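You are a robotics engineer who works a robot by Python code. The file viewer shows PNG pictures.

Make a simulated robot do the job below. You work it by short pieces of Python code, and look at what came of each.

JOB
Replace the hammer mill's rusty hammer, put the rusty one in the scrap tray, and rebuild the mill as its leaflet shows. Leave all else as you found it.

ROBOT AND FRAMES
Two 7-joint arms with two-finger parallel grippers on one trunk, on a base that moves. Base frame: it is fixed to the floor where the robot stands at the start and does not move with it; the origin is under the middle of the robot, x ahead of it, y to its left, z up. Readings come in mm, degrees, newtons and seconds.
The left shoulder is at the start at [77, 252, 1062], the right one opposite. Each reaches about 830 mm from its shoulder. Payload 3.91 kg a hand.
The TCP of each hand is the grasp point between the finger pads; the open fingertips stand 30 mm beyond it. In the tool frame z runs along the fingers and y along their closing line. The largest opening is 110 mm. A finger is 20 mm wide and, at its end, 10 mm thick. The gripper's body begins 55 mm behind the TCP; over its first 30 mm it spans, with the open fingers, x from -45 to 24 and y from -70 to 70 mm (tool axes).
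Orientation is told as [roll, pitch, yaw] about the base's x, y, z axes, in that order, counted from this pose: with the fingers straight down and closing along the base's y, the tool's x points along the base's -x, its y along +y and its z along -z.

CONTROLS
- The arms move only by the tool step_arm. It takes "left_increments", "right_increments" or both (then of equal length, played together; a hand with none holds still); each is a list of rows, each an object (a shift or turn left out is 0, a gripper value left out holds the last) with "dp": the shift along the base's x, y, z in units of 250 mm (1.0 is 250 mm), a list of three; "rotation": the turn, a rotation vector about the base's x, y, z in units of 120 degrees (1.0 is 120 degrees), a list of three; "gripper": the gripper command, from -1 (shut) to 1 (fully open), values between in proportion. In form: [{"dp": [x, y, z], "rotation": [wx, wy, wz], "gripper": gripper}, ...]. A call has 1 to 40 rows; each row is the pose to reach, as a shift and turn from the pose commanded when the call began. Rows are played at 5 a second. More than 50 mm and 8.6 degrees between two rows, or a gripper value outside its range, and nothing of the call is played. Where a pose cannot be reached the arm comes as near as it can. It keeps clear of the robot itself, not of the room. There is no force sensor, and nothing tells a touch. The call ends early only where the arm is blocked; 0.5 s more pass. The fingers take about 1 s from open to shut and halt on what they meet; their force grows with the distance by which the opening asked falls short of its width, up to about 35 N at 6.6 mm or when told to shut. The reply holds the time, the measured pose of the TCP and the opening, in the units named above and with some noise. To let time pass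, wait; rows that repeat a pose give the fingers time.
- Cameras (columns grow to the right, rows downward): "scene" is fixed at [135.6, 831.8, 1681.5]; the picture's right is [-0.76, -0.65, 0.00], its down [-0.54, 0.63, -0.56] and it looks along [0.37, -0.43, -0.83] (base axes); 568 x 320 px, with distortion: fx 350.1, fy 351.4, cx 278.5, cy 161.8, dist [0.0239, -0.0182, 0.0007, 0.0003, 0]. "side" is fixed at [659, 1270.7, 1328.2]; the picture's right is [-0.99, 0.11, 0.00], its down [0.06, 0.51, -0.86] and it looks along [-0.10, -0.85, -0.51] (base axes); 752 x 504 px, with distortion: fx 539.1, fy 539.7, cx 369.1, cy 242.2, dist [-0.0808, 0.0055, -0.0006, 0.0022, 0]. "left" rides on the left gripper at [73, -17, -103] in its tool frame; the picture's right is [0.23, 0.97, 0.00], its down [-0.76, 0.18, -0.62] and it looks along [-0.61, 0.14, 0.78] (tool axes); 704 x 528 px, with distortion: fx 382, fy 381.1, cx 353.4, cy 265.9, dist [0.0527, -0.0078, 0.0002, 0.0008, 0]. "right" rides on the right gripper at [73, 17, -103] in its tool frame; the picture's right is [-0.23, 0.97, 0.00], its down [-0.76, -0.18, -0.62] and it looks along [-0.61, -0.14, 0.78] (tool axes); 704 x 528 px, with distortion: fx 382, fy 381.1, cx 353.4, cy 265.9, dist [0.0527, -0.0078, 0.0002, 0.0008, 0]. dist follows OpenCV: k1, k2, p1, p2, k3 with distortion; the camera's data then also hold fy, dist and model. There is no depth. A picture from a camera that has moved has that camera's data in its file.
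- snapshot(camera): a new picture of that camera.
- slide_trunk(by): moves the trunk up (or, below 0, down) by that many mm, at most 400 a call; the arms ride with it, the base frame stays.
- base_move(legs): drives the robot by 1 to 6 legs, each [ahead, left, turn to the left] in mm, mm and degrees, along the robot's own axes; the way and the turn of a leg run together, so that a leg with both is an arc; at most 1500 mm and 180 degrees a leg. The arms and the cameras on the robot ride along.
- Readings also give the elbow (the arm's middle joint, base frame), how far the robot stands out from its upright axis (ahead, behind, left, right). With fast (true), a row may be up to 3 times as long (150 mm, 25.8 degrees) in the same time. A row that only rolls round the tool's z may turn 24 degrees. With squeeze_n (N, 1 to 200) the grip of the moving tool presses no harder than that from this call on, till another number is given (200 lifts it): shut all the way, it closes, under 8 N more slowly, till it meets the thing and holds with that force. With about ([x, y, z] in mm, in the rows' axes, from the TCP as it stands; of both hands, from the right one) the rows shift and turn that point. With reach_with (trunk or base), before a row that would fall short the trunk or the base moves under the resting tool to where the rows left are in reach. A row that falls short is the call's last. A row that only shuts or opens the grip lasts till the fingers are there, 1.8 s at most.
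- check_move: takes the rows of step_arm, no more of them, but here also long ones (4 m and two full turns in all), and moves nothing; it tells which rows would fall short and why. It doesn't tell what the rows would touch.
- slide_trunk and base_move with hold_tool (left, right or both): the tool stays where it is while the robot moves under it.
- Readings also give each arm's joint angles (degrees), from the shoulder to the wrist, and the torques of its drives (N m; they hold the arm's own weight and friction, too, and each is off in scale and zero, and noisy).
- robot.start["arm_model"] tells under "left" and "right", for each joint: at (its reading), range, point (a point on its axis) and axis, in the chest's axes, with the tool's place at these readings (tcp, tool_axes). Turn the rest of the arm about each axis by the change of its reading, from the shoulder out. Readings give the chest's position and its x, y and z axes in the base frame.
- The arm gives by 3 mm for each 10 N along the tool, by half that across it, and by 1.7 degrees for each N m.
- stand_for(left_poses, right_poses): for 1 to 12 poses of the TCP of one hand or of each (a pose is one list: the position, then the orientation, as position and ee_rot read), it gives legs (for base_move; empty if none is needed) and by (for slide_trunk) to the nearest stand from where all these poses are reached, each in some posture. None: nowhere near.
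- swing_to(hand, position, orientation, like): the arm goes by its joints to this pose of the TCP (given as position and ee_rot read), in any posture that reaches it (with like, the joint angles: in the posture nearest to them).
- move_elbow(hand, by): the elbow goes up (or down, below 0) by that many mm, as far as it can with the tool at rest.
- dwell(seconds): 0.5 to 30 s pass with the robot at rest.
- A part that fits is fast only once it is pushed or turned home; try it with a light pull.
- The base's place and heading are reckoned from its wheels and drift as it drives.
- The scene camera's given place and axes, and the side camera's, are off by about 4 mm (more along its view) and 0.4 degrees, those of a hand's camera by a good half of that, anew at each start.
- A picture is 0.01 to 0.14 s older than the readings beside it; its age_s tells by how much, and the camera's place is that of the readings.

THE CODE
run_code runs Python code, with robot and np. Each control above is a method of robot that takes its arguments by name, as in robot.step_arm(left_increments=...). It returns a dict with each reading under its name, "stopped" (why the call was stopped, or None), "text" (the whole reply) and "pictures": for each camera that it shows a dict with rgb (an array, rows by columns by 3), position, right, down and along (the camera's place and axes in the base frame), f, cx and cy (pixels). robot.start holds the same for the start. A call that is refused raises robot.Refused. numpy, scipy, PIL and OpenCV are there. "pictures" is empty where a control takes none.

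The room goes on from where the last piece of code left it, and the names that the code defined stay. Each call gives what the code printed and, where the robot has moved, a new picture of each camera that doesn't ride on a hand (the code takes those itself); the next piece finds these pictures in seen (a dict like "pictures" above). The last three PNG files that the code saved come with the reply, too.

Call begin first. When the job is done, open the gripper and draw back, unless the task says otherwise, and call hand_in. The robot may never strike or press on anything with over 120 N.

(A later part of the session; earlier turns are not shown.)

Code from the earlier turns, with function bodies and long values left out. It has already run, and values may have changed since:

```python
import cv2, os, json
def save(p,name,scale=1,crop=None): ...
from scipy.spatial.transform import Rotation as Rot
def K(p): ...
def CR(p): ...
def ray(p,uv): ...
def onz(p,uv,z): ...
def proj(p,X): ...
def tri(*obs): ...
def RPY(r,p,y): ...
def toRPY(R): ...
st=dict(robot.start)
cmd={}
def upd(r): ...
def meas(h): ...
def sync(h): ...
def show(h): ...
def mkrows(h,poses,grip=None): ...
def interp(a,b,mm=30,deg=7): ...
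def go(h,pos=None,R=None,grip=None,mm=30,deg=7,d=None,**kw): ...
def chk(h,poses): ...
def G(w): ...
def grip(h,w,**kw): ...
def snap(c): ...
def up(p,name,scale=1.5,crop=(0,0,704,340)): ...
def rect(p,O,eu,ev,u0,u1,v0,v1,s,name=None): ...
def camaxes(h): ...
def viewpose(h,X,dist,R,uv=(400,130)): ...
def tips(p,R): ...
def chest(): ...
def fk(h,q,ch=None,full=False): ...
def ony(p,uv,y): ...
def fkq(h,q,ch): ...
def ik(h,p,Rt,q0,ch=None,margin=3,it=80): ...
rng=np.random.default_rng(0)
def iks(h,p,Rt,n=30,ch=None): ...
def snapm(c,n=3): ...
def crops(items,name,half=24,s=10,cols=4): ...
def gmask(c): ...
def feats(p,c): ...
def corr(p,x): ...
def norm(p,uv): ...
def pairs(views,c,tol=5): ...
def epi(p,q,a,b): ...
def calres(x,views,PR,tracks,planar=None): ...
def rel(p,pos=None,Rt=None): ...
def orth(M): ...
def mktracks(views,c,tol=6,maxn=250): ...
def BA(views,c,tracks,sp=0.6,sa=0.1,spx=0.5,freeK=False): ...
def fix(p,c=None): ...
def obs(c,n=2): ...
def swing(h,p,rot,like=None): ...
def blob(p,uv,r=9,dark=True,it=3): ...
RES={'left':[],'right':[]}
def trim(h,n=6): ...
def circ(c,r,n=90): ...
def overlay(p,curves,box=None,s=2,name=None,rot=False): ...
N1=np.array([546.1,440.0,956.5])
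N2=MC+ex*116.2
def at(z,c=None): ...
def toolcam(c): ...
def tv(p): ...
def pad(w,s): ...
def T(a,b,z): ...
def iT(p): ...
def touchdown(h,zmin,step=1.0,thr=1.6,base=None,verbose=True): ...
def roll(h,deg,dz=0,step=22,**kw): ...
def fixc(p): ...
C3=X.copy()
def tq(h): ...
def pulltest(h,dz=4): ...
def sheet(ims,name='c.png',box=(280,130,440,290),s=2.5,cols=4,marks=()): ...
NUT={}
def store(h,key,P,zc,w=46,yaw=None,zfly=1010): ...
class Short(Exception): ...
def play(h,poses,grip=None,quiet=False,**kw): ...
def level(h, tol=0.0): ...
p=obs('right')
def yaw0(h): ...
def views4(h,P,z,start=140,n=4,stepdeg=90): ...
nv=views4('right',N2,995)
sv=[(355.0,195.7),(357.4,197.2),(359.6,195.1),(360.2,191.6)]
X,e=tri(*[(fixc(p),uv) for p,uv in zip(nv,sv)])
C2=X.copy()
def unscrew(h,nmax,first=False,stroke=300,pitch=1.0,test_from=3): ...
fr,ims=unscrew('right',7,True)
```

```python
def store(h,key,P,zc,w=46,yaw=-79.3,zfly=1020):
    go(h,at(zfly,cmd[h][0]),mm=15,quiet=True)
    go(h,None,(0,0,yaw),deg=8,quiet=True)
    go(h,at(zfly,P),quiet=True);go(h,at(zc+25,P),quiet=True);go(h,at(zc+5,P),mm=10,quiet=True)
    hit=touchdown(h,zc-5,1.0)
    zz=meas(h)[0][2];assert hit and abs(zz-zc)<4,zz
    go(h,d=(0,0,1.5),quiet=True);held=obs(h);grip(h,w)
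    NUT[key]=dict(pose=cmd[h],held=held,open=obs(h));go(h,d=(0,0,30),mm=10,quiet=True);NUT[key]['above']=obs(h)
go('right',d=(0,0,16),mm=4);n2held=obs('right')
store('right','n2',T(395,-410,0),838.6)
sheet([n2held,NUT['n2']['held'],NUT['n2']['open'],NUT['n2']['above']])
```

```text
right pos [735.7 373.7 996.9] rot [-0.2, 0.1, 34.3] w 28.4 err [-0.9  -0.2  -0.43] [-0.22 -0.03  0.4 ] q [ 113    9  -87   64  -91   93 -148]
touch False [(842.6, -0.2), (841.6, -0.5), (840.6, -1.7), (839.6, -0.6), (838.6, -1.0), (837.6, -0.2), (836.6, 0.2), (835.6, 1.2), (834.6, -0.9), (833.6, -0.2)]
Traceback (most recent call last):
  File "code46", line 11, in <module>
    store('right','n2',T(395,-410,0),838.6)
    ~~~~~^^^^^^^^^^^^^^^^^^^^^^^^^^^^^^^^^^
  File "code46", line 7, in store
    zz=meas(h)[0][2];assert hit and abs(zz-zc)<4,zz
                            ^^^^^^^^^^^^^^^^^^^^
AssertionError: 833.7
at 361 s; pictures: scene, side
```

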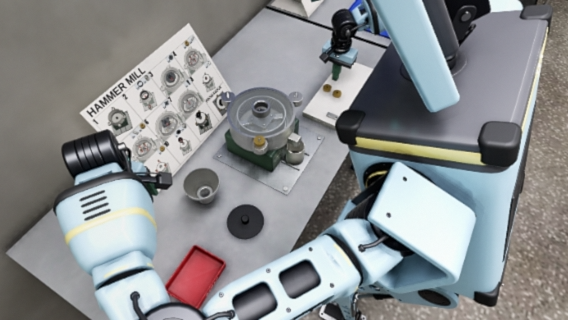

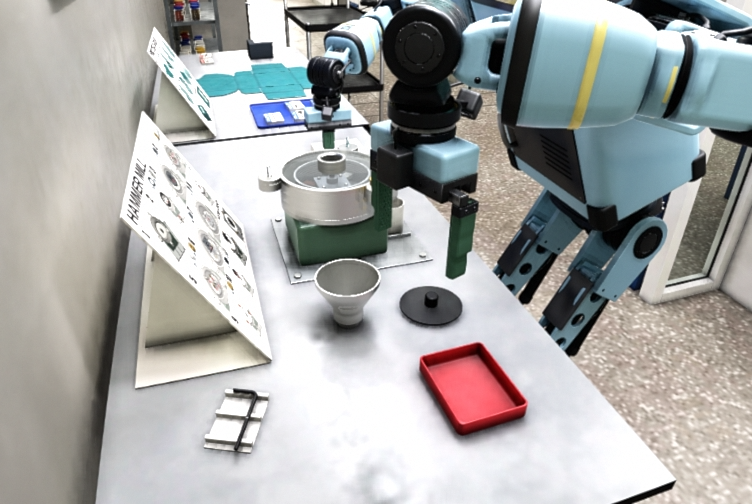

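```python
show('right');p=obs('right');save(np.vstack([n2held['rgb'][:340],p['rgb'][:340]]),'r.png',1.5);save(seen['scene'],'s.png',8,(290,40,390,130))
```

```text
right pos [616.5, -24.8, 833.7] rot [-0.1, -0.1, -78.9] w 0.0 q [93.6, 76.4, -95.5, 112.7, -104.1, 69.9, -51.1] stopped None t 361.0
at 362 s; pictures: scene, side, r.png, s.png
```

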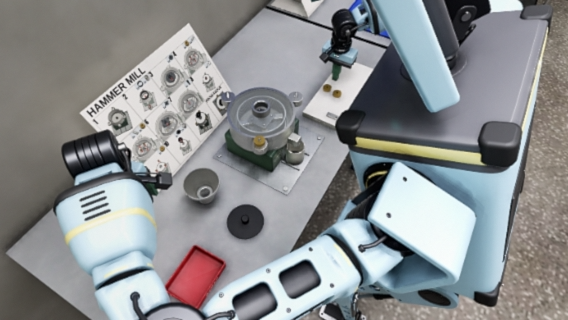

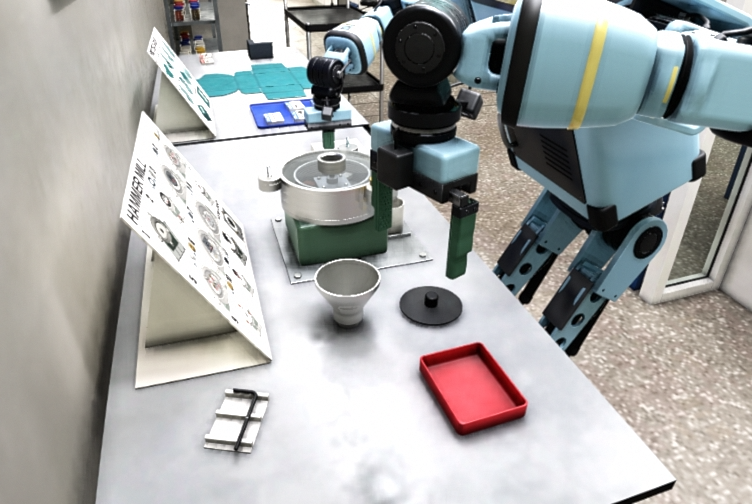

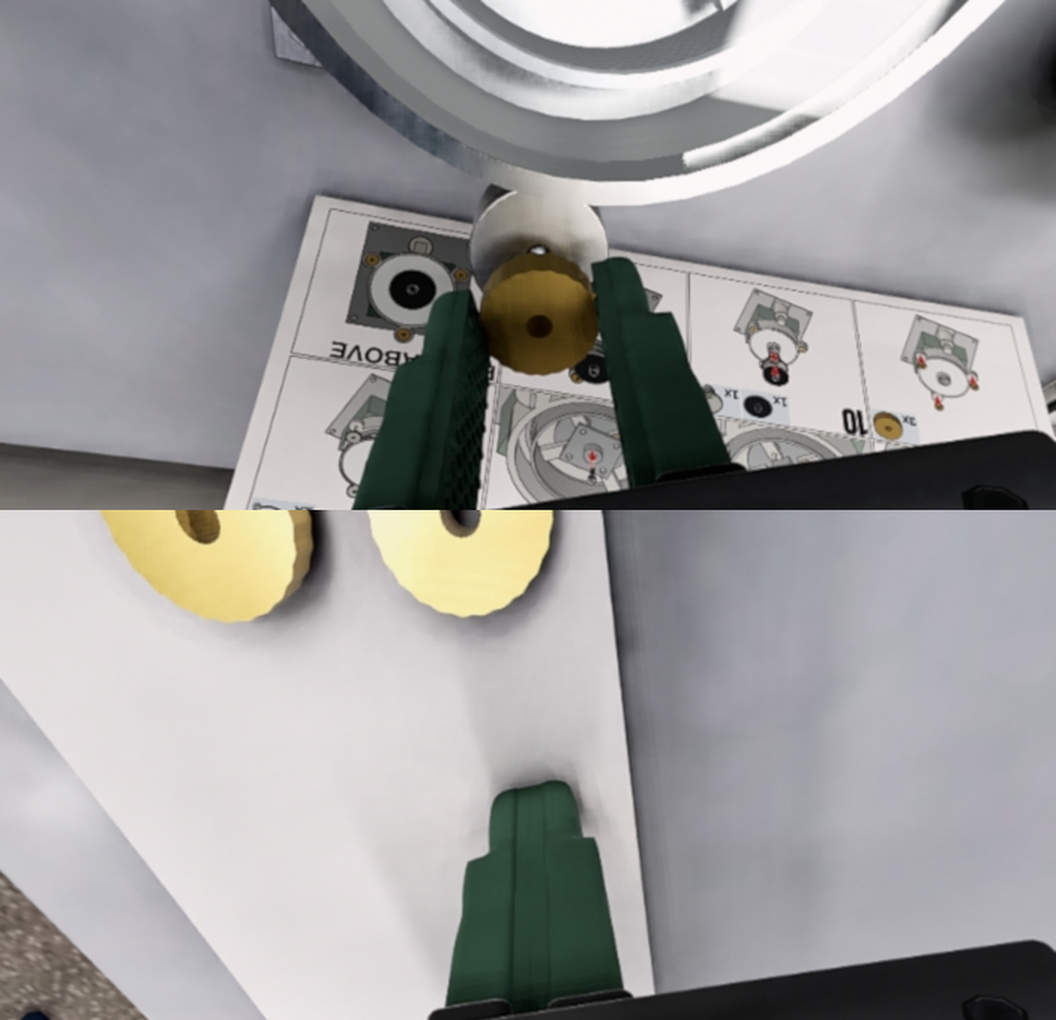

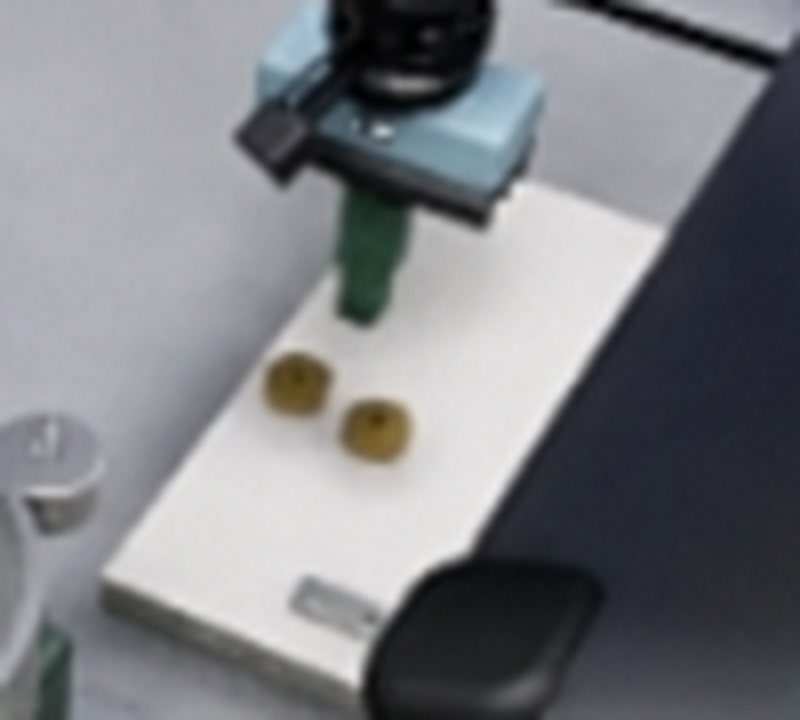

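```python
go('right',d=(0,0,30),mm=10);go('right',T(375,-360,900),grip=G(46))
p=obs('right');nb1=p;go('right',None,(0,0,-170),deg=8);nb2=obs('right')
save(np.vstack([nb1['rgb'][:340],nb2['rgb'][:340]]),'r.png',1.6)
```

```text
right pos [614.1 -23.4 863.7] rot [-0.1, -0.1, -79.0] w 0.0 err [-1.26  1.13  0.1 ] [-0.12  0.08  0.3 ] q [  96   78  -93  115 -102   74  -51]
right pos [586.4  21.4 897.5] rot [0.1, -0.2, -79.0] w 46.2 err [-0.02  0.52 -2.5 ] [-0.18 -0.14  0.3 ] q [  98   77  -90  125 -102   80  -41]
right pos [586.3  21.7 897.7] rot [0.0, -0.1, -169.6] w 46.2 err [-0.12  0.82 -2.3 ] [-0.02  0.1   0.4 ] q [  98   77  -91  125 -101   80   50]
at 367 s; pictures: scene, side, r.png
```

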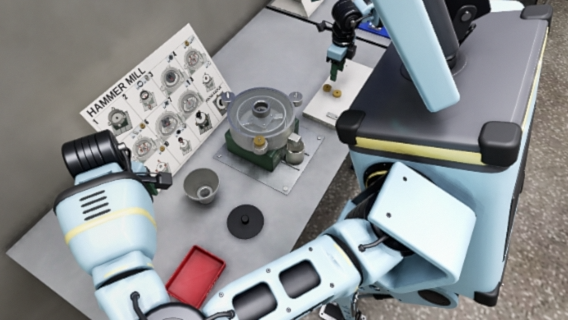

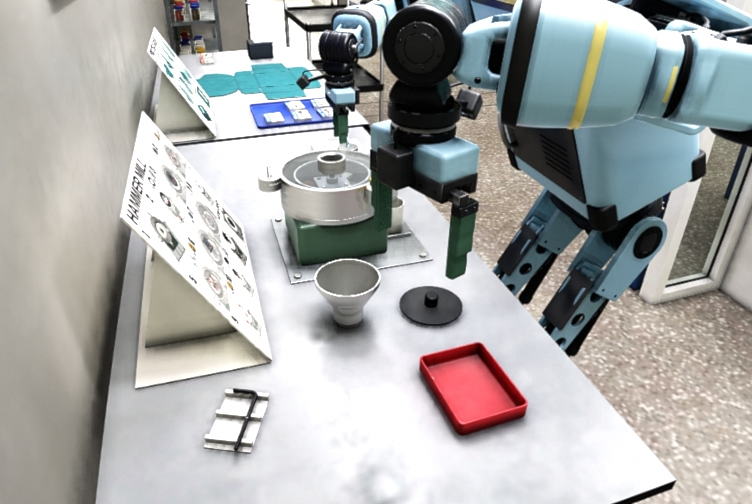

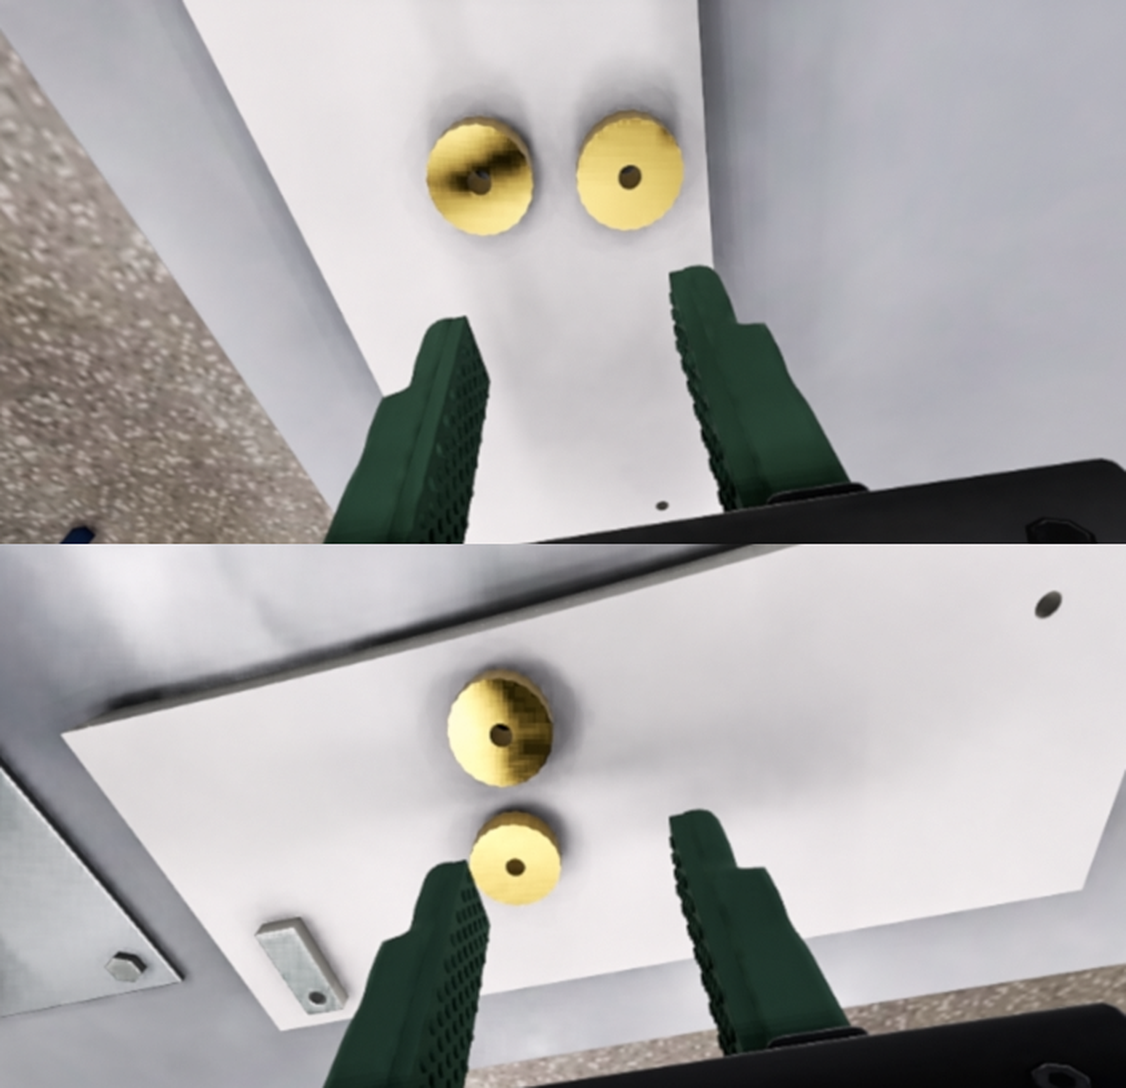

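```python
a=tri((fix(nb1),(630/1.6,177/1.6)),(fix(nb2),(501/1.6,735/1.6-340)));b=tri((fix(nb1),(480/1.6,182/1.6)),(fix(nb2),(515.5/1.6,867/1.6-340)))
print(a,b,NUT['n3']);NUT['n3']=dict(pos=a[0]);NUT['n2']=dict(pos=b[0])
print('hole',tri((fix(nb1),(662/1.6,505.5/1.6)),(fix(nb2),(1048/1.6,604/1.6-340))))
HOLD={'left':None,'right':None}
_play=play
def play(h,poses,grip=None,quiet=False,**kw):
    r=_play(h,poses,grip,quiet,**kw)
    if grip is not None: HOLD[h]=None
    if HOLD[h] is not None and st[h+'_width']<HOLD[h]-1.5:
        print('!! width fell',HOLD[h],st[h+'_width'],cmd[h][0]);HOLD[h]=None;raise Short()
    return r
def take(h,n,wmin,wmax):
    grip(h,0,squeeze_n=n,quiet=True);upd(robot.dwell(seconds=0.5));w=st[h+'_width'];print('grip',w);assert wmin<w<wmax,w;HOLD[h]=w
go('right',T(375,-340,1020),(0,0,-80),deg=8);go('right',at(1020,N1),(0,0,-60),grip=G(50))
nv=views4('right',N1,995)
print(np.array(RES['right'][-8:]))
crops([(fix(p),proj(fix(p),N1)) for p in nv],'c.png',20,8)
```

```text
(array([604.6,  41.1, 819.2]), [0.1, 0.1]) (array([561.8,  41.2, 819.3]), [0.3, 0.3]) {'pos': array([605.57,  38.82, 816.6 ])}
hole (array([ 625.5, -109. ,  804.8]), [0.0, 0.0])
right pos [ 583.6   40.9 1020.1] rot [0.0, -0.1, -79.5] w 46.2 err [0.89 0.36 0.1 ] [-0.1  -0.02  0.5 ] q [112  75 -82 128 -86  96 -37]
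right pos [ 545.6  438.5 1018.9] rot [0.1, -0.3, -59.8] w 50.5 err [-0.5 -1.5 -1.1] [-0.21 -0.24  0.2 ] q [115   4 -86  96 -88  94 -18]
right pos [546.8 440.5 994.4] rot [0.0, -0.1, -27.9] w 50.5 err [ 0.7  0.5 -0.6] [-0.05 -0.09  0.3 ] q [112   5 -87  95 -91  93 -50]
right pos [546.1 439.7 995.8] rot [-0.1, 0.1, -118.0] w 50.5 err [ 0.  -0.3  0.8] [0.14 0.04 0.2 ] q [111   5 -86  96 -92  94  40]
right pos [546.1 439.8 995.3] rot [0.1, -0.1, 151.7] w 50.5 err [ 0.  -0.2  0.3] [-0.04  0.14 -0.1 ] q [111   5 -86  96 -91  94 130]
[[-0.12  0.82 -2.3  -0.02  0.1   0.4 ]
 [ 0.89  0.36  0.1  -0.1  -0.02  0.5 ]
 [-0.5  -1.5  -1.1  -0.21 -0.24  0.2 ]
 [-1.2   0.6  -0.3  -0.04  0.14  0.3 ]
 [ 0.    0.9   0.5  -0.04  0.14  0.1 ]
 [ 0.7   0.5  -0.6  -0.05 -0.09  0.3 ]
 [ 0.   -0.3   0.8   0.14  0.04  0.2 ]
 [ 0.   -0.2   0.3  -0.04  0.14 -0.1 ]]
at 382 s; pictures: scene, side, c.png
```

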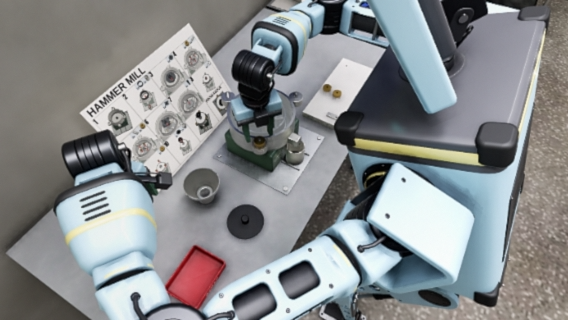

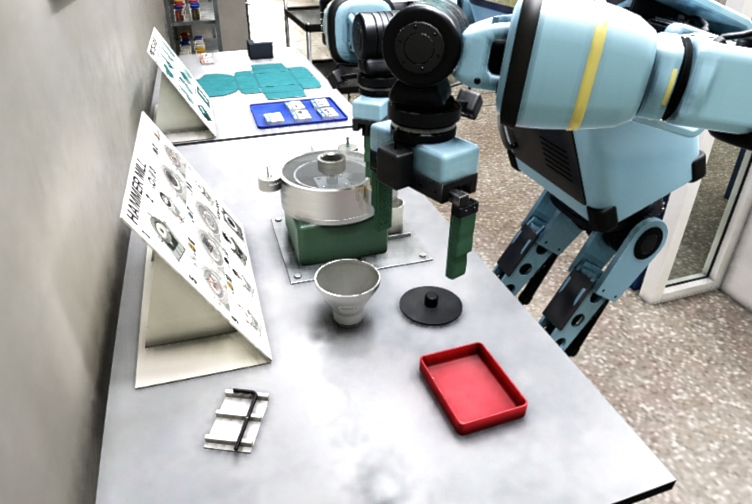

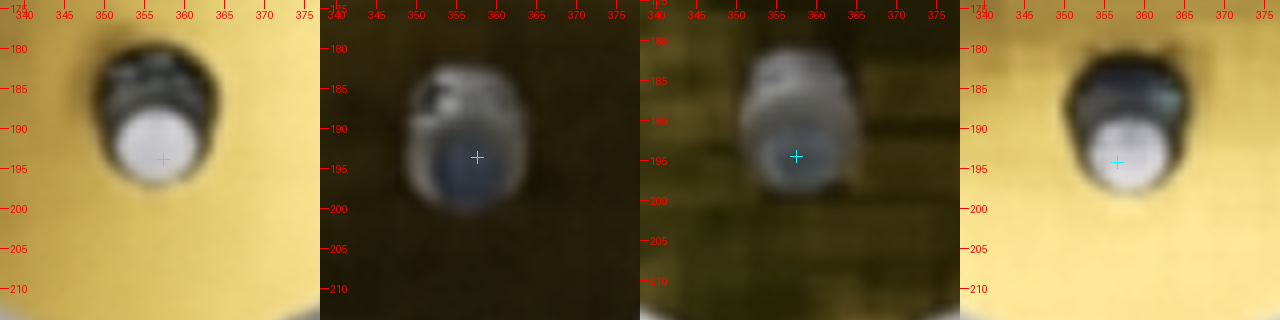

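```python
sv=[(356.6,192.1),(356.3,195.6),(357.9,194.8),(358.0,193.4)]
print(tri(*[(fix(p),uv) for p,uv in zip(nv,sv)]));X,e=tri(*[(fixc(p),uv) for p,uv in zip(nv,sv)]);print(X,e)
C1=X.copy()
roll('right',-22);go('right',at(995,C1));go('right',at(973,C1),mm=6)
fr,ims=unscrew('right',7,True);print(fr)
assert fr
go('right',d=(0,0,-4));grip('right',42);a=obs('right');roll('right',-130);go('right',at(972,C1));b=obs('right')
sheet(ims+[a,b])
```

```text
(array([546.1, 439.3, 956.4]), [0.2, 0.5, 0.4, 0.1])
[546.1 439.4 956.4] [0.4, 0.4, 0.4, 0.5]
right pos [546.9 439.4 995. ] rot [0.1, -0.1, 130.1] w 50.5 err [0.8 0.  0. ] [0.01 0.14 0.3 ] q [111   5 -86  96 -92  94 152]
right pos [547.7 438.5 973. ] rot [0.1, -0.1, 130.2] w 50.5 err [ 1.6 -0.9  0. ] [0.01 0.14 0.4 ] q [109   5 -87  96 -94  93 152]
0 w 28.7 28.7 t7 -0.08 z 973.0 pull -9 -148.5
1 w 28.8 28.8 t7 -0.02 z 973.8 pull -9 -148.4
2 w 28.9 28.9 t7 0.04 z 974.7 pull -9 -148.0
3 w 28.9 28.9 t7 0.04 z 979.5 pull 0.0 -148.3
4 w 29.2 29.2 t7 0.03 z 980.3 pull 3.2 -148.2
True
right pos [546.7 438.8 978. ] rot [0.2, -0.2, 70.0] w 29.2 err [ 0.6  -0.6   1.67] [0.26 0.12 0.2 ] q [ 113    5  -90   96  -91   90 -148]
right pos [546.  438.1 976. ] rot [0.2, -0.3, 70.0] w 42.0 err [-0.1  -1.3  -0.33] [0.35 0.08 0.2 ] q [ 113    5  -90   96  -91   90 -148]
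right pos [546.1 440.3 972.5] rot [-0.1, 0.2, -59.8] w 42.0 err [0.  0.9 0.5] [0.12 0.19 0.4 ] q [111   5 -89  96 -92  91 -18]
at 435 s; pictures: scene, side, c.png
```

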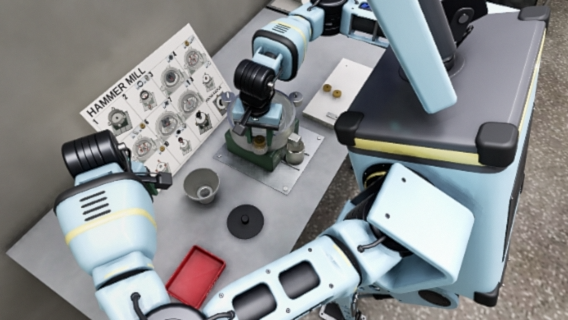

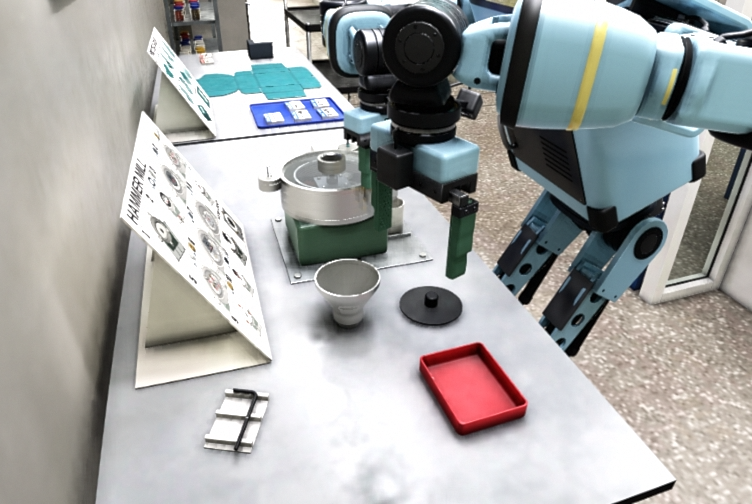

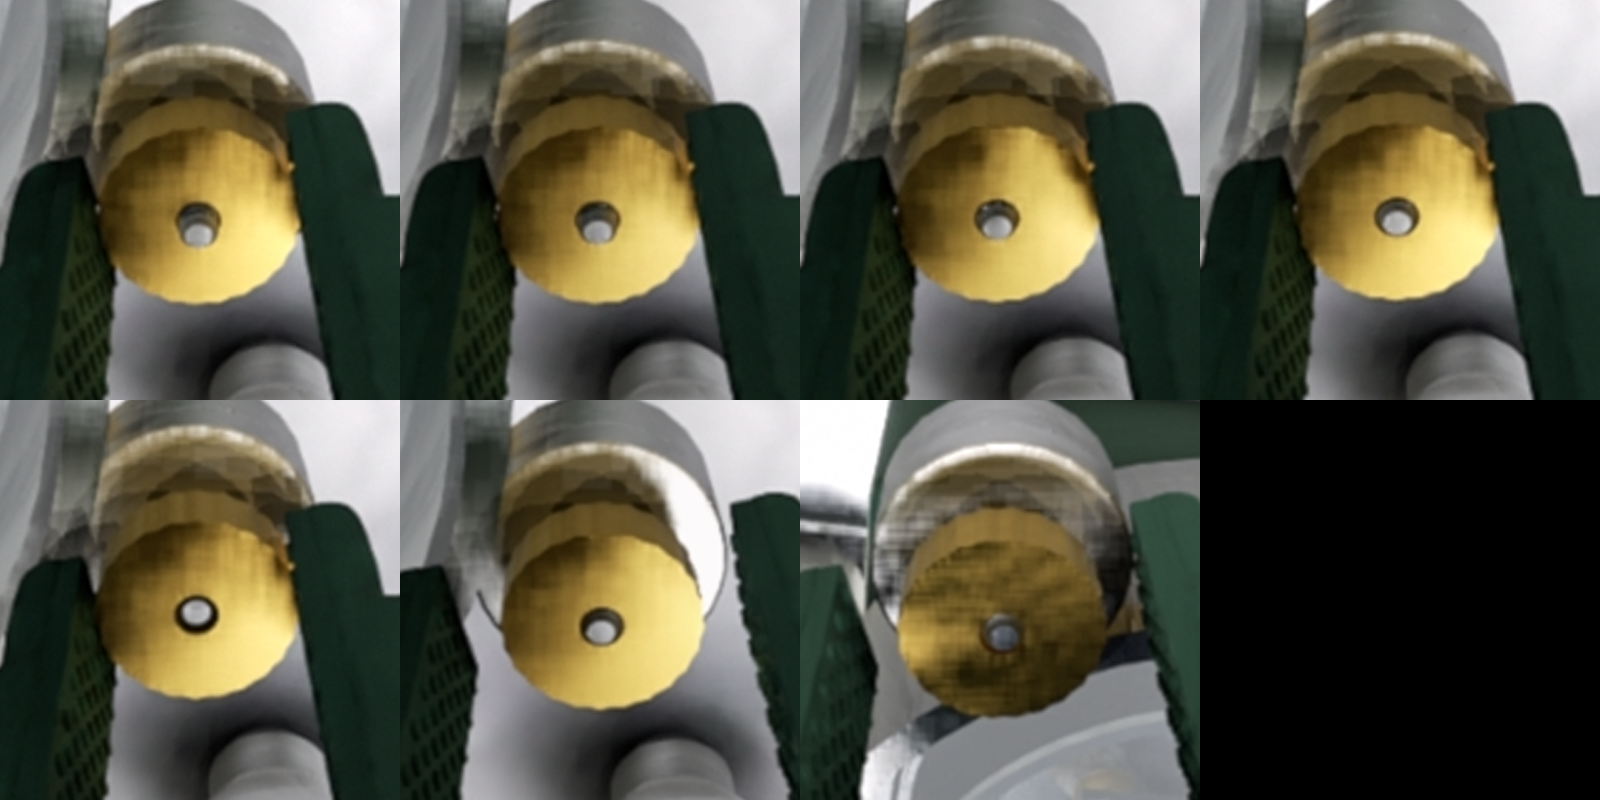

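```python
go('right',at(973.5,C1));take('right',18,27,31);ims=[obs('right')]
go('right',d=(0,0,20),mm=4);ims.append(obs('right'))
go('right',at(1010,C1),mm=10);go('right',T(400,-100,1010),(0,0,-79.3),mm=20);ims.append(obs('right'))
go('right',T(385,-280,1000),mm=20);ims.append(obs('right'))
go('right',T(390,-280,870),mm=20);ims.append(obs('right'))
go('right',T(390,-280,842),mm=10);touchdown('right',830,1.0);ims.append(obs('right'))
sheet(ims)
```

```text
right pos [545.5 439.6 972.6] rot [-0.1, 0.2, -59.7] w 42.0 err [-0.6  0.2 -0.9] [0.12 0.19 0.5 ] q [111   5 -89  96 -92  91 -18]
grip 28.5
right pos [545.8 440.  992.7] rot [0.0, 0.2, -59.8] w 28.4 err [-0.3  0.6 -0.8] [0.17 0.1  0.4 ] q [113   5 -88  96 -90  92 -18]
right pos [ 545.8  438.5 1011.1] rot [0.0, 0.2, -59.8] w 28.4 err [-0.3 -0.9  1.1] [0.17 0.1  0.4 ] q [115   5 -87  96 -88  93 -18]
right pos [ 562.5  280.2 1010.8] rot [-0.1, 0.0, -78.8] w 28.4 err [-0.21 -0.81  0.8 ] [-0.02  0.1   0.5 ] q [114  32 -86 119 -87  94  -4]
right pos [582.2 101.4 997.4] rot [-0.1, 0.0, -78.8] w 28.4 err [ 0.81  0.05 -2.6 ] [-0.02  0.1   0.5 ] q [111  65 -85 128 -88  93 -27]
right pos [586.1 101.3 869.1] rot [-0.1, 0.0, -78.7] w 28.4 err [-0.21 -0.98 -0.9 ] [-0.02  0.1   0.6 ] q [  98   63  -94  124 -106   79  -28]
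right pos [587.1 102.3 841.4] rot [-0.1, -0.1, -78.8] w 28.4 err [ 0.79  0.02 -0.6 ] [-0.12  0.08  0.5 ] q [  95   62  -96  121 -109   76  -28]
touch True [(841.0, 1.3), (840.0, 2.5)]
at 451 s; pictures: scene, side, c.png
```

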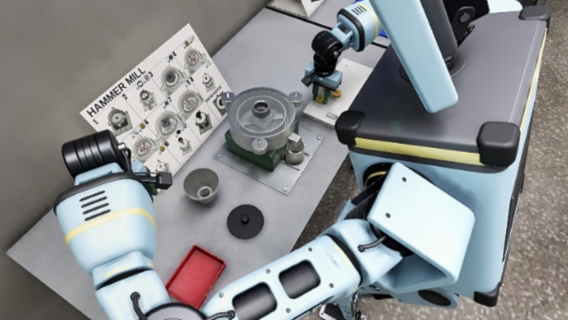

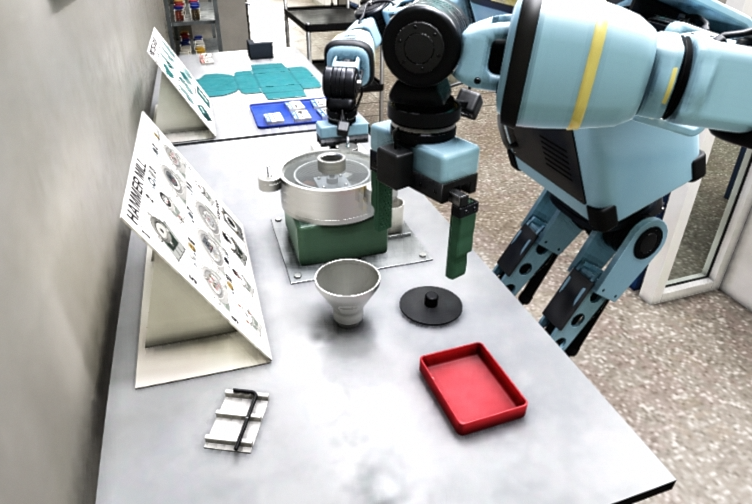

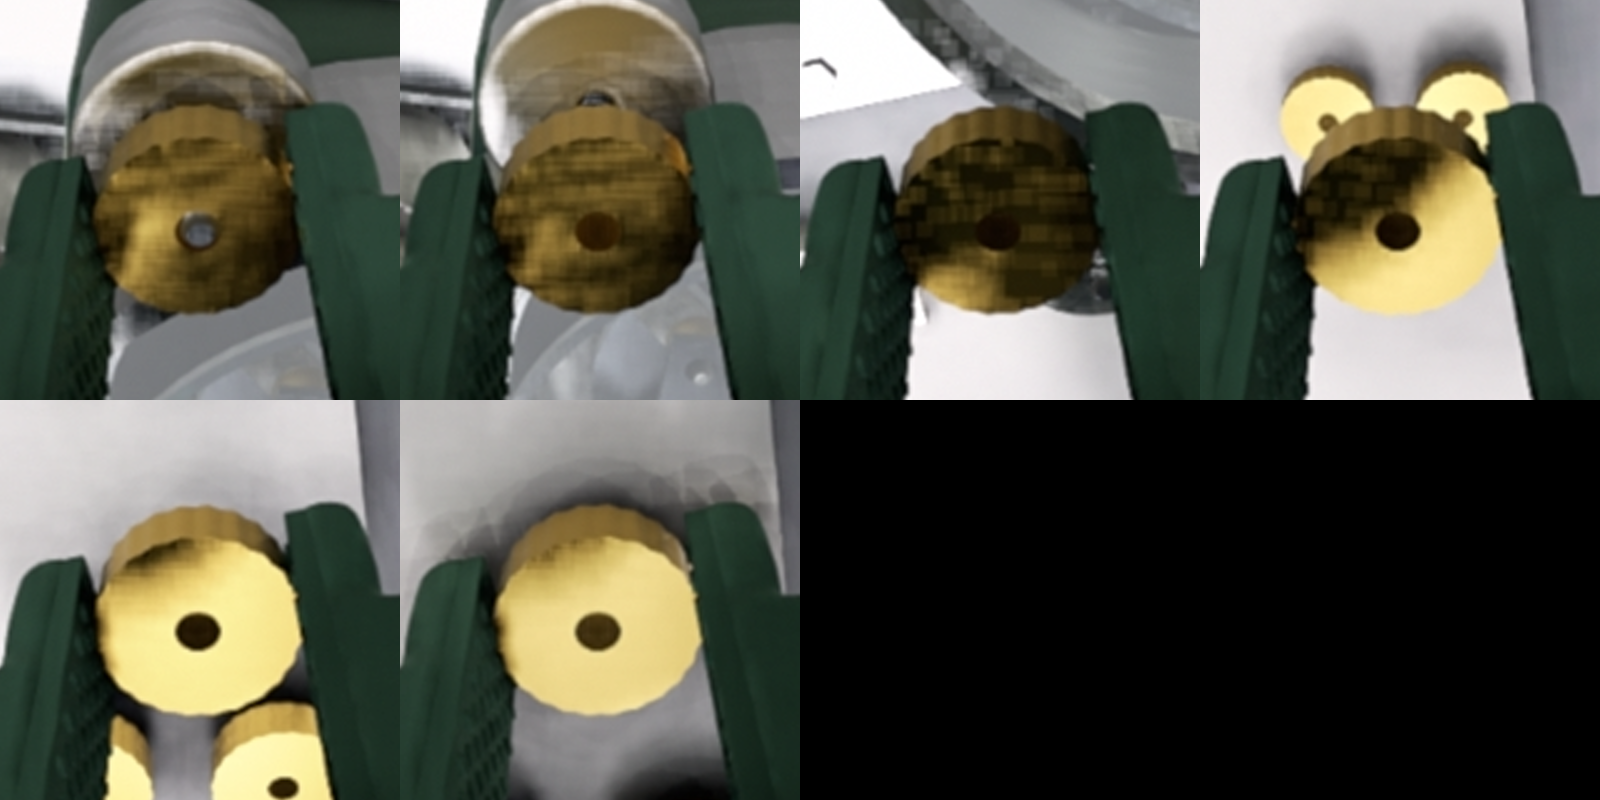

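```python
def bgmask(c,w,extra=None):
    m=np.full((528,704),255,np.uint8);tc=toolcam(c)
    body=np.array([(0,235),(704,345),(704,528),(0,528)]) if c=='left' else np.array([(0,365),(704,270),(704,528),(0,528)])
    cv2.fillPoly(m,[body.astype(np.int32)],0)
    for s in(-1,1):
        P=[[x,s*(w/2+y),z] for x in(-13,13) for y,z in((-2,33),(15,33),(-2,-55),(32,-55),(24,10))]
        cv2.fillConvexPoly(m,cv2.convexHull(proj(tc,P).astype(np.int32)),0)
    P=[[x,y,z] for x in(-w/2-4,w/2+4) for y in(-w/2,w/2) for z in(5,38)] if extra is None else extra
    cv2.fillConvexPoly(m,cv2.convexHull(proj(tc,P).astype(np.int32)),0)
    return cv2.erode(m,np.ones((9,9),np.uint8))
def hp(p):
    g=np.log(cv2.cvtColor(p['rgb'],cv2.COLOR_RGB2GRAY).astype(np.float32)+20);return cv2.GaussianBlur(g,(0,0),1.2)-cv2.GaussianBlur(g,(0,0),4)
def dzimg(p0,p1,zb,extra=None,rng_=(-6,6)):
    q=fixc(p0);m=bgmask(p0['cam'],p0['w'],extra);a,b=hp(p0),hp(p1)
    m[:8]=0;m[:,:8]=0;m[:,-8:]=0
    v,u=np.nonzero((np.abs(a)>0.025)&(m>0))
    if len(u)>6000: k=rng.choice(len(u),6000,replace=False);u,v=u[k],v[k]
    d=norm(q,np.c_[u,v])@CR(q).T;X=q['position']+d*((zb-q['position'][2])/d[:,2])[:,None]
    J=proj(q,X-(0,0,1.))-proj(q,X);ds=np.arange(rng_[0],rng_[1]+.01,0.1);E=[]
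    for dz in ds:
        uv=(np.c_[u,v]+J*dz).astype(np.float32);s=cv2.remap(b,uv[:,:1],uv[:,1:],cv2.INTER_LINEAR)[:,0];E.append(np.minimum(np.abs(s-a[v,u]),0.05).mean())
    return round(float(ds[np.argmin(E)]),1)
def pic(c):
    p=dict(robot.snapshot(camera=c)['pictures'][c]);p['cam']=c;p['tcp'],p['R']=meas(c);p['cmd']=cmd[c];p['w']=st[c+'_width'];return p
def down(h,zmin,zb,step=1.0,lag=1.3,extra=None):
    # steps down; the real descent is measured from the picture's background
    p0=obs(h,1);z0=cmd[h][0][2];real=z0;log=[];n0=len(RES[h]);hit=False;ref=(p0,z0);gaps=[]
    while cmd[h][0][2]-step>=zmin-1e-6:
        go(h,d=(0,0,-step),quiet=True);p=pic(h);d=dzimg(ref[0],p,zb,extra,(-7,1));real=ref[1]+d
        if d<-3.5: ref=(p,real)
        gap=real-cmd[h][0][2];gaps.append(gap);log.append((round(float(cmd[h][0][2]),1),round(float(real),1),round(float(meas(h)[0][2]),1)))
        if gap-min([0]+gaps[-4:] if len(gaps)<4 else gaps[-4:])>lag: hit=True;break
    del RES[h][n0:];print('down hit',hit,log);return hit
hit=down('right',830,805)
```

```text
down hit True [(839.0, 839.6, 839.4), (838.0, 838.2, 836.9), (837.0, 837.9, 838.2), (836.0, 838.1, 838.2)]
at 454 s; pictures: scene, side
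```

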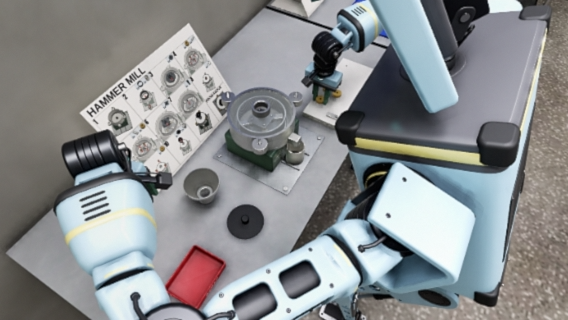

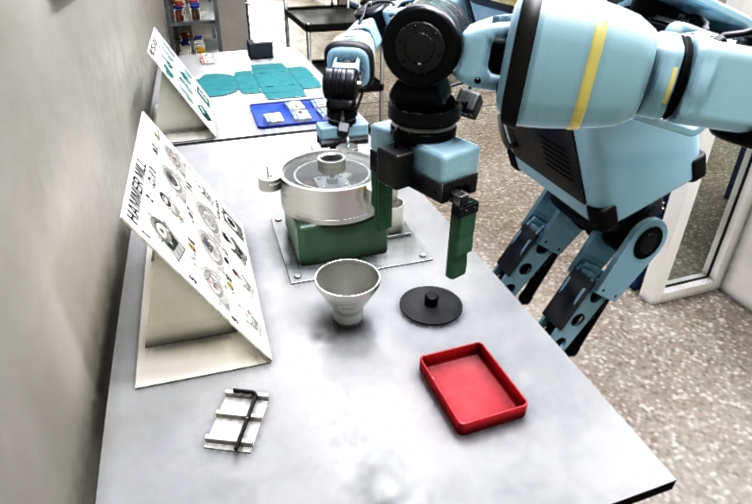

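```python
go('right',at(838,cmd['right'][0]));held=obs('right');grip('right',46);NUT['n1']=dict(pose=cmd['right'],held=held,open=obs('right'))
go('right',d=(0,0,40),mm=10)
MC=(C1+C2+C3)/3;print(MC,[np.linalg.norm((c-MC)[:2]) for c in(C1,C2,C3)])
go('right',T(390,-280,1020),grip=G(80));go('right',at(1020),(0,0,-79.3));go('right',at(1000))
p=obs('right');lid1=p
overlay(fixc(p),[circ(at(961),25),circ(at(961),19),circ(at(940),25),circ(at(938),97)],(130,0,704,330),2.4,'c.png');
```

```text
right pos [586.7 102.9 837.9] rot [-0.1, -0.1, -78.8] w 28.4 err [ 0.39  0.62 -0.1 ] [-0.12  0.08  0.5 ] q [  94   62  -96  121 -109   76  -28]
right pos [586.9 102.9 838. ] rot [-0.1, 0.0, -79.4] w 45.8 err [0.59 0.62 0.  ] [-0.02  0.1  -0.1 ] q [  94   62  -96  121 -109   76  -27]
right pos [587.5 102.5 877.3] rot [0.0, 0.1, -79.4] w 45.8 err [ 1.19  0.22 -0.7 ] [ 0.1   0.02 -0.1 ] q [  98   63  -93  124 -105   81  -27]
[622.23 352.   956.83] [np.float64(115.90963913516615), np.float64(116.44459817631922), np.float64(115.79411806209235)]
right pos [ 587.8  102.2 1019.6] rot [0.0, 0.1, -79.3] w 79.8 err [ 1.49 -0.08 -0.4 ] [0.1  0.02 0.  ] q [114  65 -84 127 -85  95 -27]
right pos [ 620.9  354.5 1020.5] rot [-0.1, -0.1, -79.4] w 79.8 err [-1.33  2.5   0.5 ] [-0.12  0.08 -0.1 ] q [115  19 -86  97 -88  94 -12]
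right pos [ 622.1  354.9 1000.6] rot [-0.1, 0.0, -79.4] w 79.8 err [-0.13  2.9   0.6 ] [-0.02  0.1  -0.1 ] q [113  19 -88  97 -89  92 -12]
at 462 s; pictures: scene, side, c.png
```

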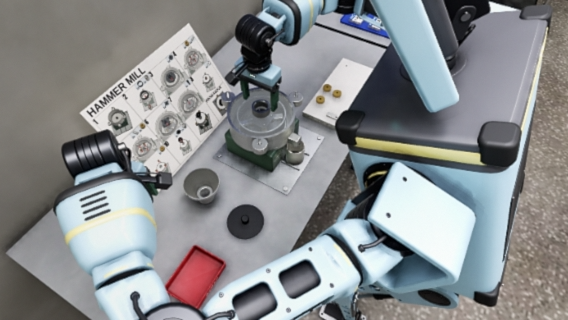

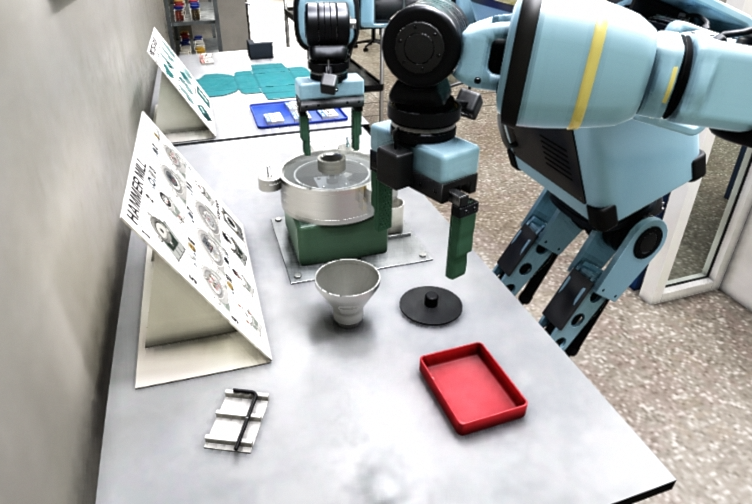

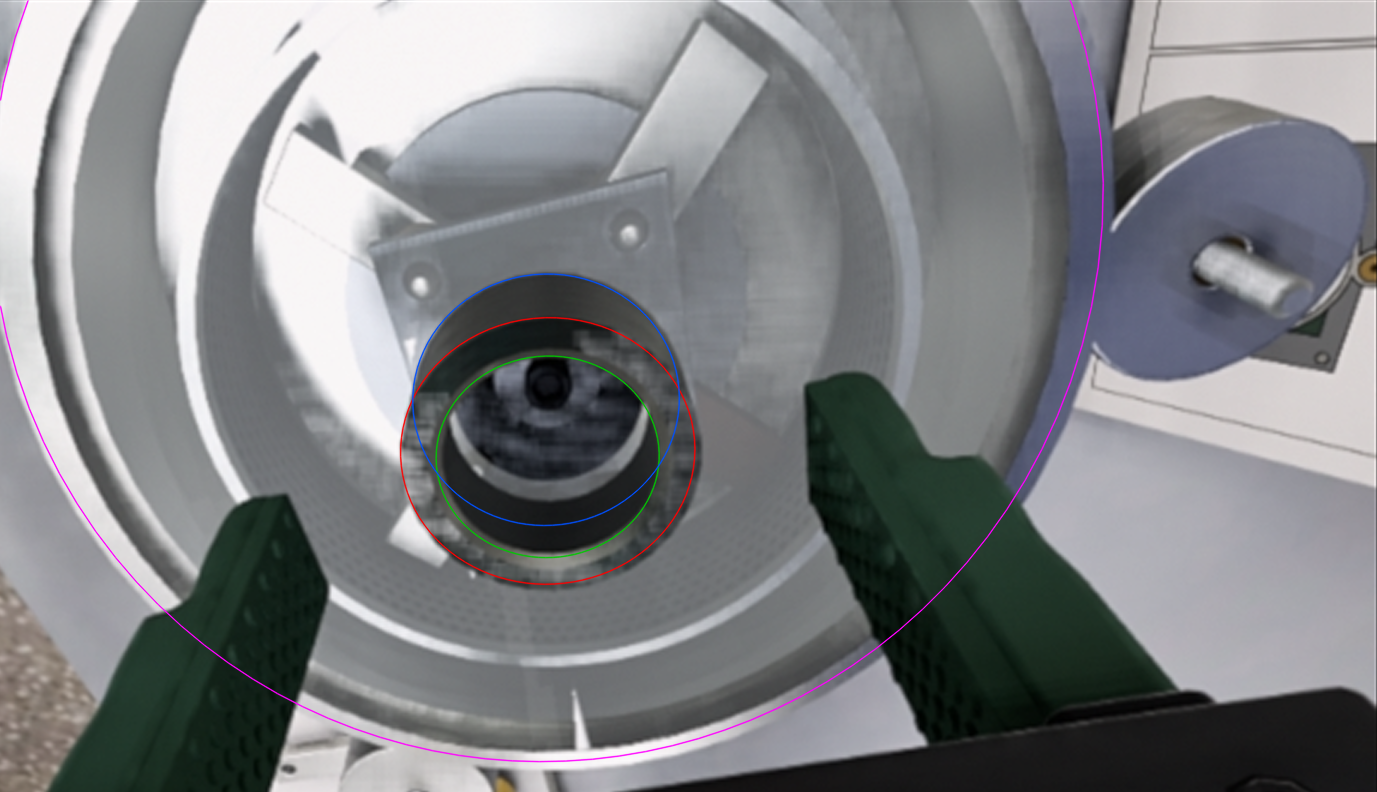

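```python
go('right',at(973),mm=8);take('right',200,47,53);LID_ON=cmd['right'];lid2=obs('right')
go('right',d=(0,0,4),mm=2);go('right',d=(0,0,12),mm=3);go('right',d=(0,0,24),mm=4);lid3=obs('right')
save(np.vstack([lid2['rgb'][:340],lid3['rgb'][:340]]),'r.png',1.5)
save(snap('side'),'s.png',5,(250,70,420,230))
```

```text
right pos [622.3 353.  973.3] rot [0.0, 0.0, -79.4] w 79.8 err [0.07 1.   0.3 ] [ 0.  -0.  -0.1] q [111  20 -89  97 -92  90 -12]
grip 51.4
right pos [621.5 352.6 975.5] rot [-0.1, 0.0, -79.4] w 51.4 err [-0.73  0.6  -1.5 ] [-0.02  0.1  -0.1 ] q [111  20 -89  97 -92  91 -12]
right pos [622.3 351.  988.6] rot [-0.1, 0.1, -79.4] w 51.4 err [ 0.07 -1.   -0.4 ] [ 0.08  0.12 -0.1 ] q [112  20 -88  98 -91  92 -12]
right pos [ 623.5  352.3 1014.4] rot [0.0, 0.0, -79.4] w 51.4 err [1.27 0.3  1.4 ] [ 0.  -0.  -0.1] q [114  20 -86  97 -88  94 -12]
at 470 s; pictures: scene, side, r.png, s.png
```

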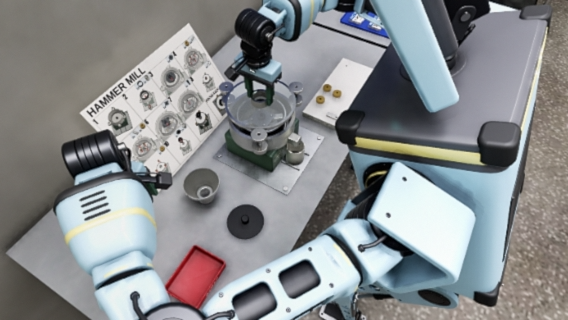

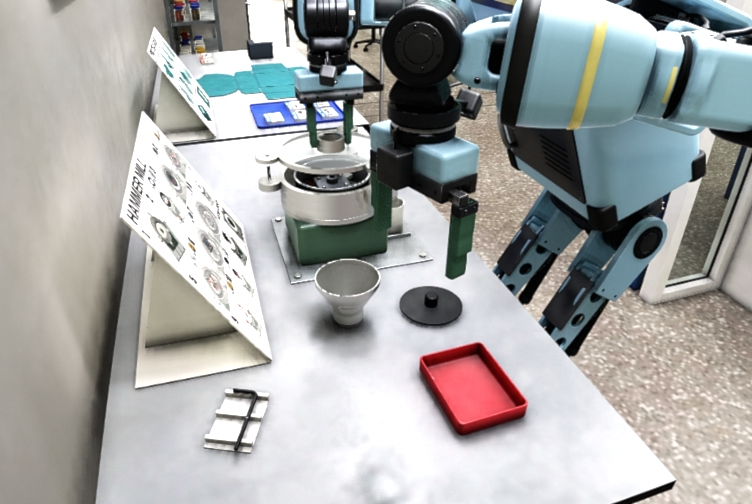

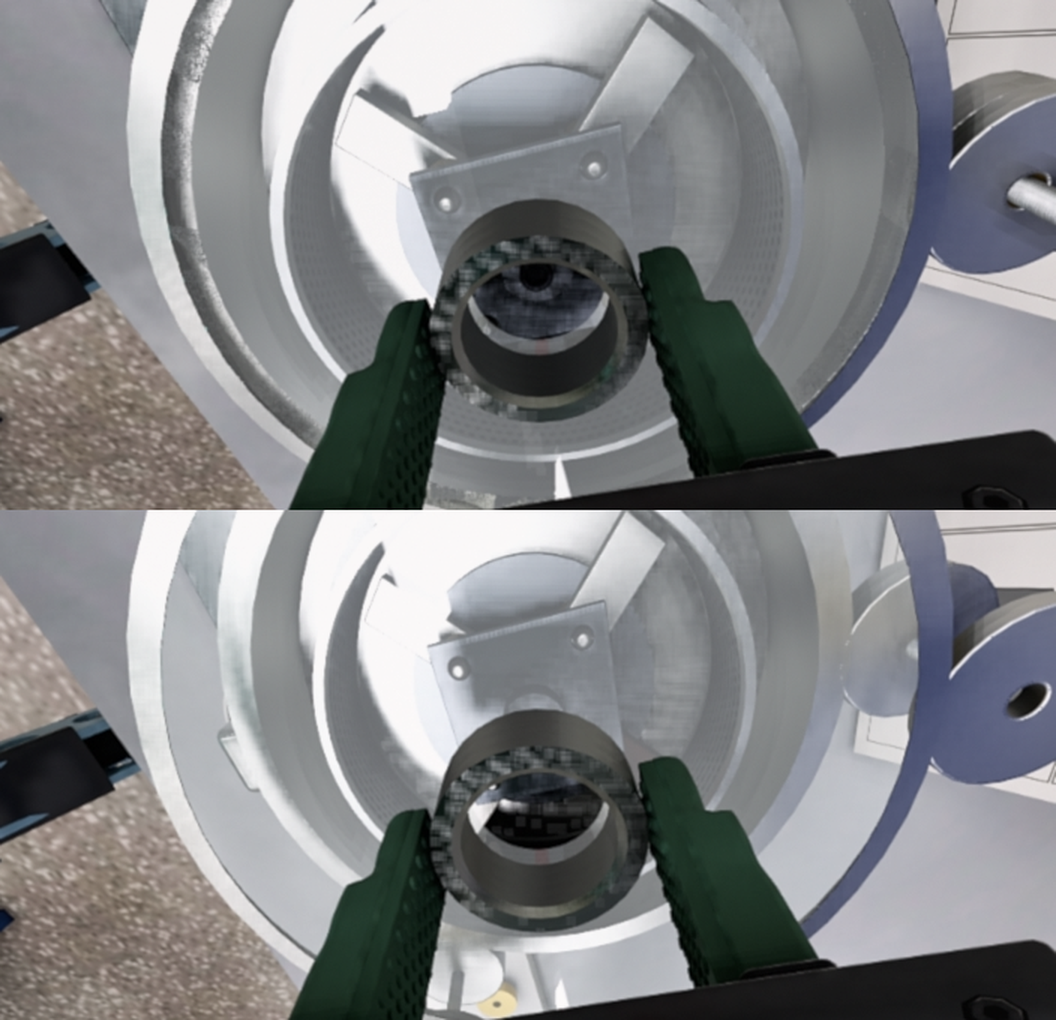

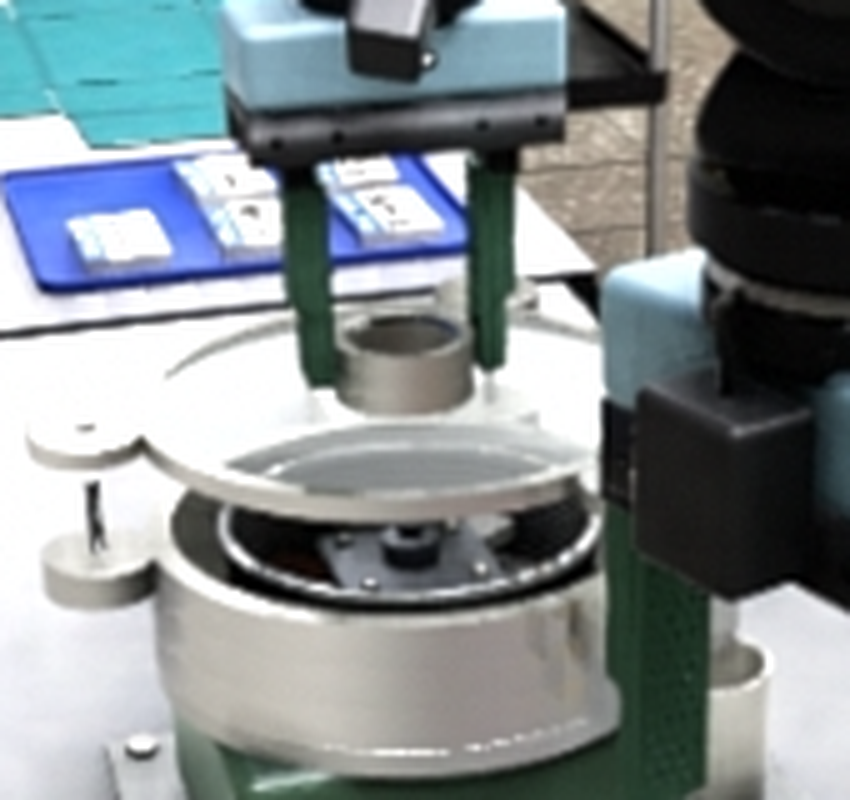

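```python
LID_P=T(575,-340,0)
go('right',at(1022),mm=10);go('right',T(500,-200,1022),mm=20);go('right',at(1022,LID_P),mm=20);go('right',at(870,LID_P),mm=20);go('right',at(836,LID_P),mm=10)
touchdown('right',815,1.5,base=0)
p=obs('right');save(p['rgb'][:340],'r.png',1.5)
```

```text
right pos [ 623.2  352.7 1022.1] rot [-0.1, 0.0, -79.4] w 51.4 err [0.97 0.7  0.1 ] [-0.02  0.1  -0.1 ] q [115  20 -86  97 -88  94 -12]
right pos [ 678.9  201.8 1021.4] rot [-0.1, 0.1, -79.4] w 51.4 err [-0.64  0.49 -0.6 ] [ 0.08  0.12 -0.1 ] q [114  42 -85 102 -88  95 -30]
right pos [ 779.4   78.2 1021.4] rot [-0.1, 0.1, -79.3] w 51.4 err [ 0.17  0.53 -0.6 ] [0.08 0.12 0.  ] q [114  48 -84  80 -91  96 -58]
right pos [779.6  77.4 869.4] rot [-0.1, 0.1, -79.4] w 51.4 err [ 0.37 -0.27 -0.6 ] [ 0.08  0.12 -0.1 ] q [101  46 -90  77 -96  80 -59]
right pos [780.   76.3 836.8] rot [-0.1, 0.0, -79.4] w 51.4 err [ 0.77 -1.37  0.8 ] [-0.02  0.1  -0.1 ] q [ 98  45 -90  74 -98  76 -60]
touch True [(834.5, 0.0), (833.0, -1.0), (831.5, 0.0), (830.0, -0.4), (828.5, -0.4), (827.0, 1.1), (825.5, 0.4), (824.0, 1.9)]
at 483 s; pictures: scene, side, r.png
```

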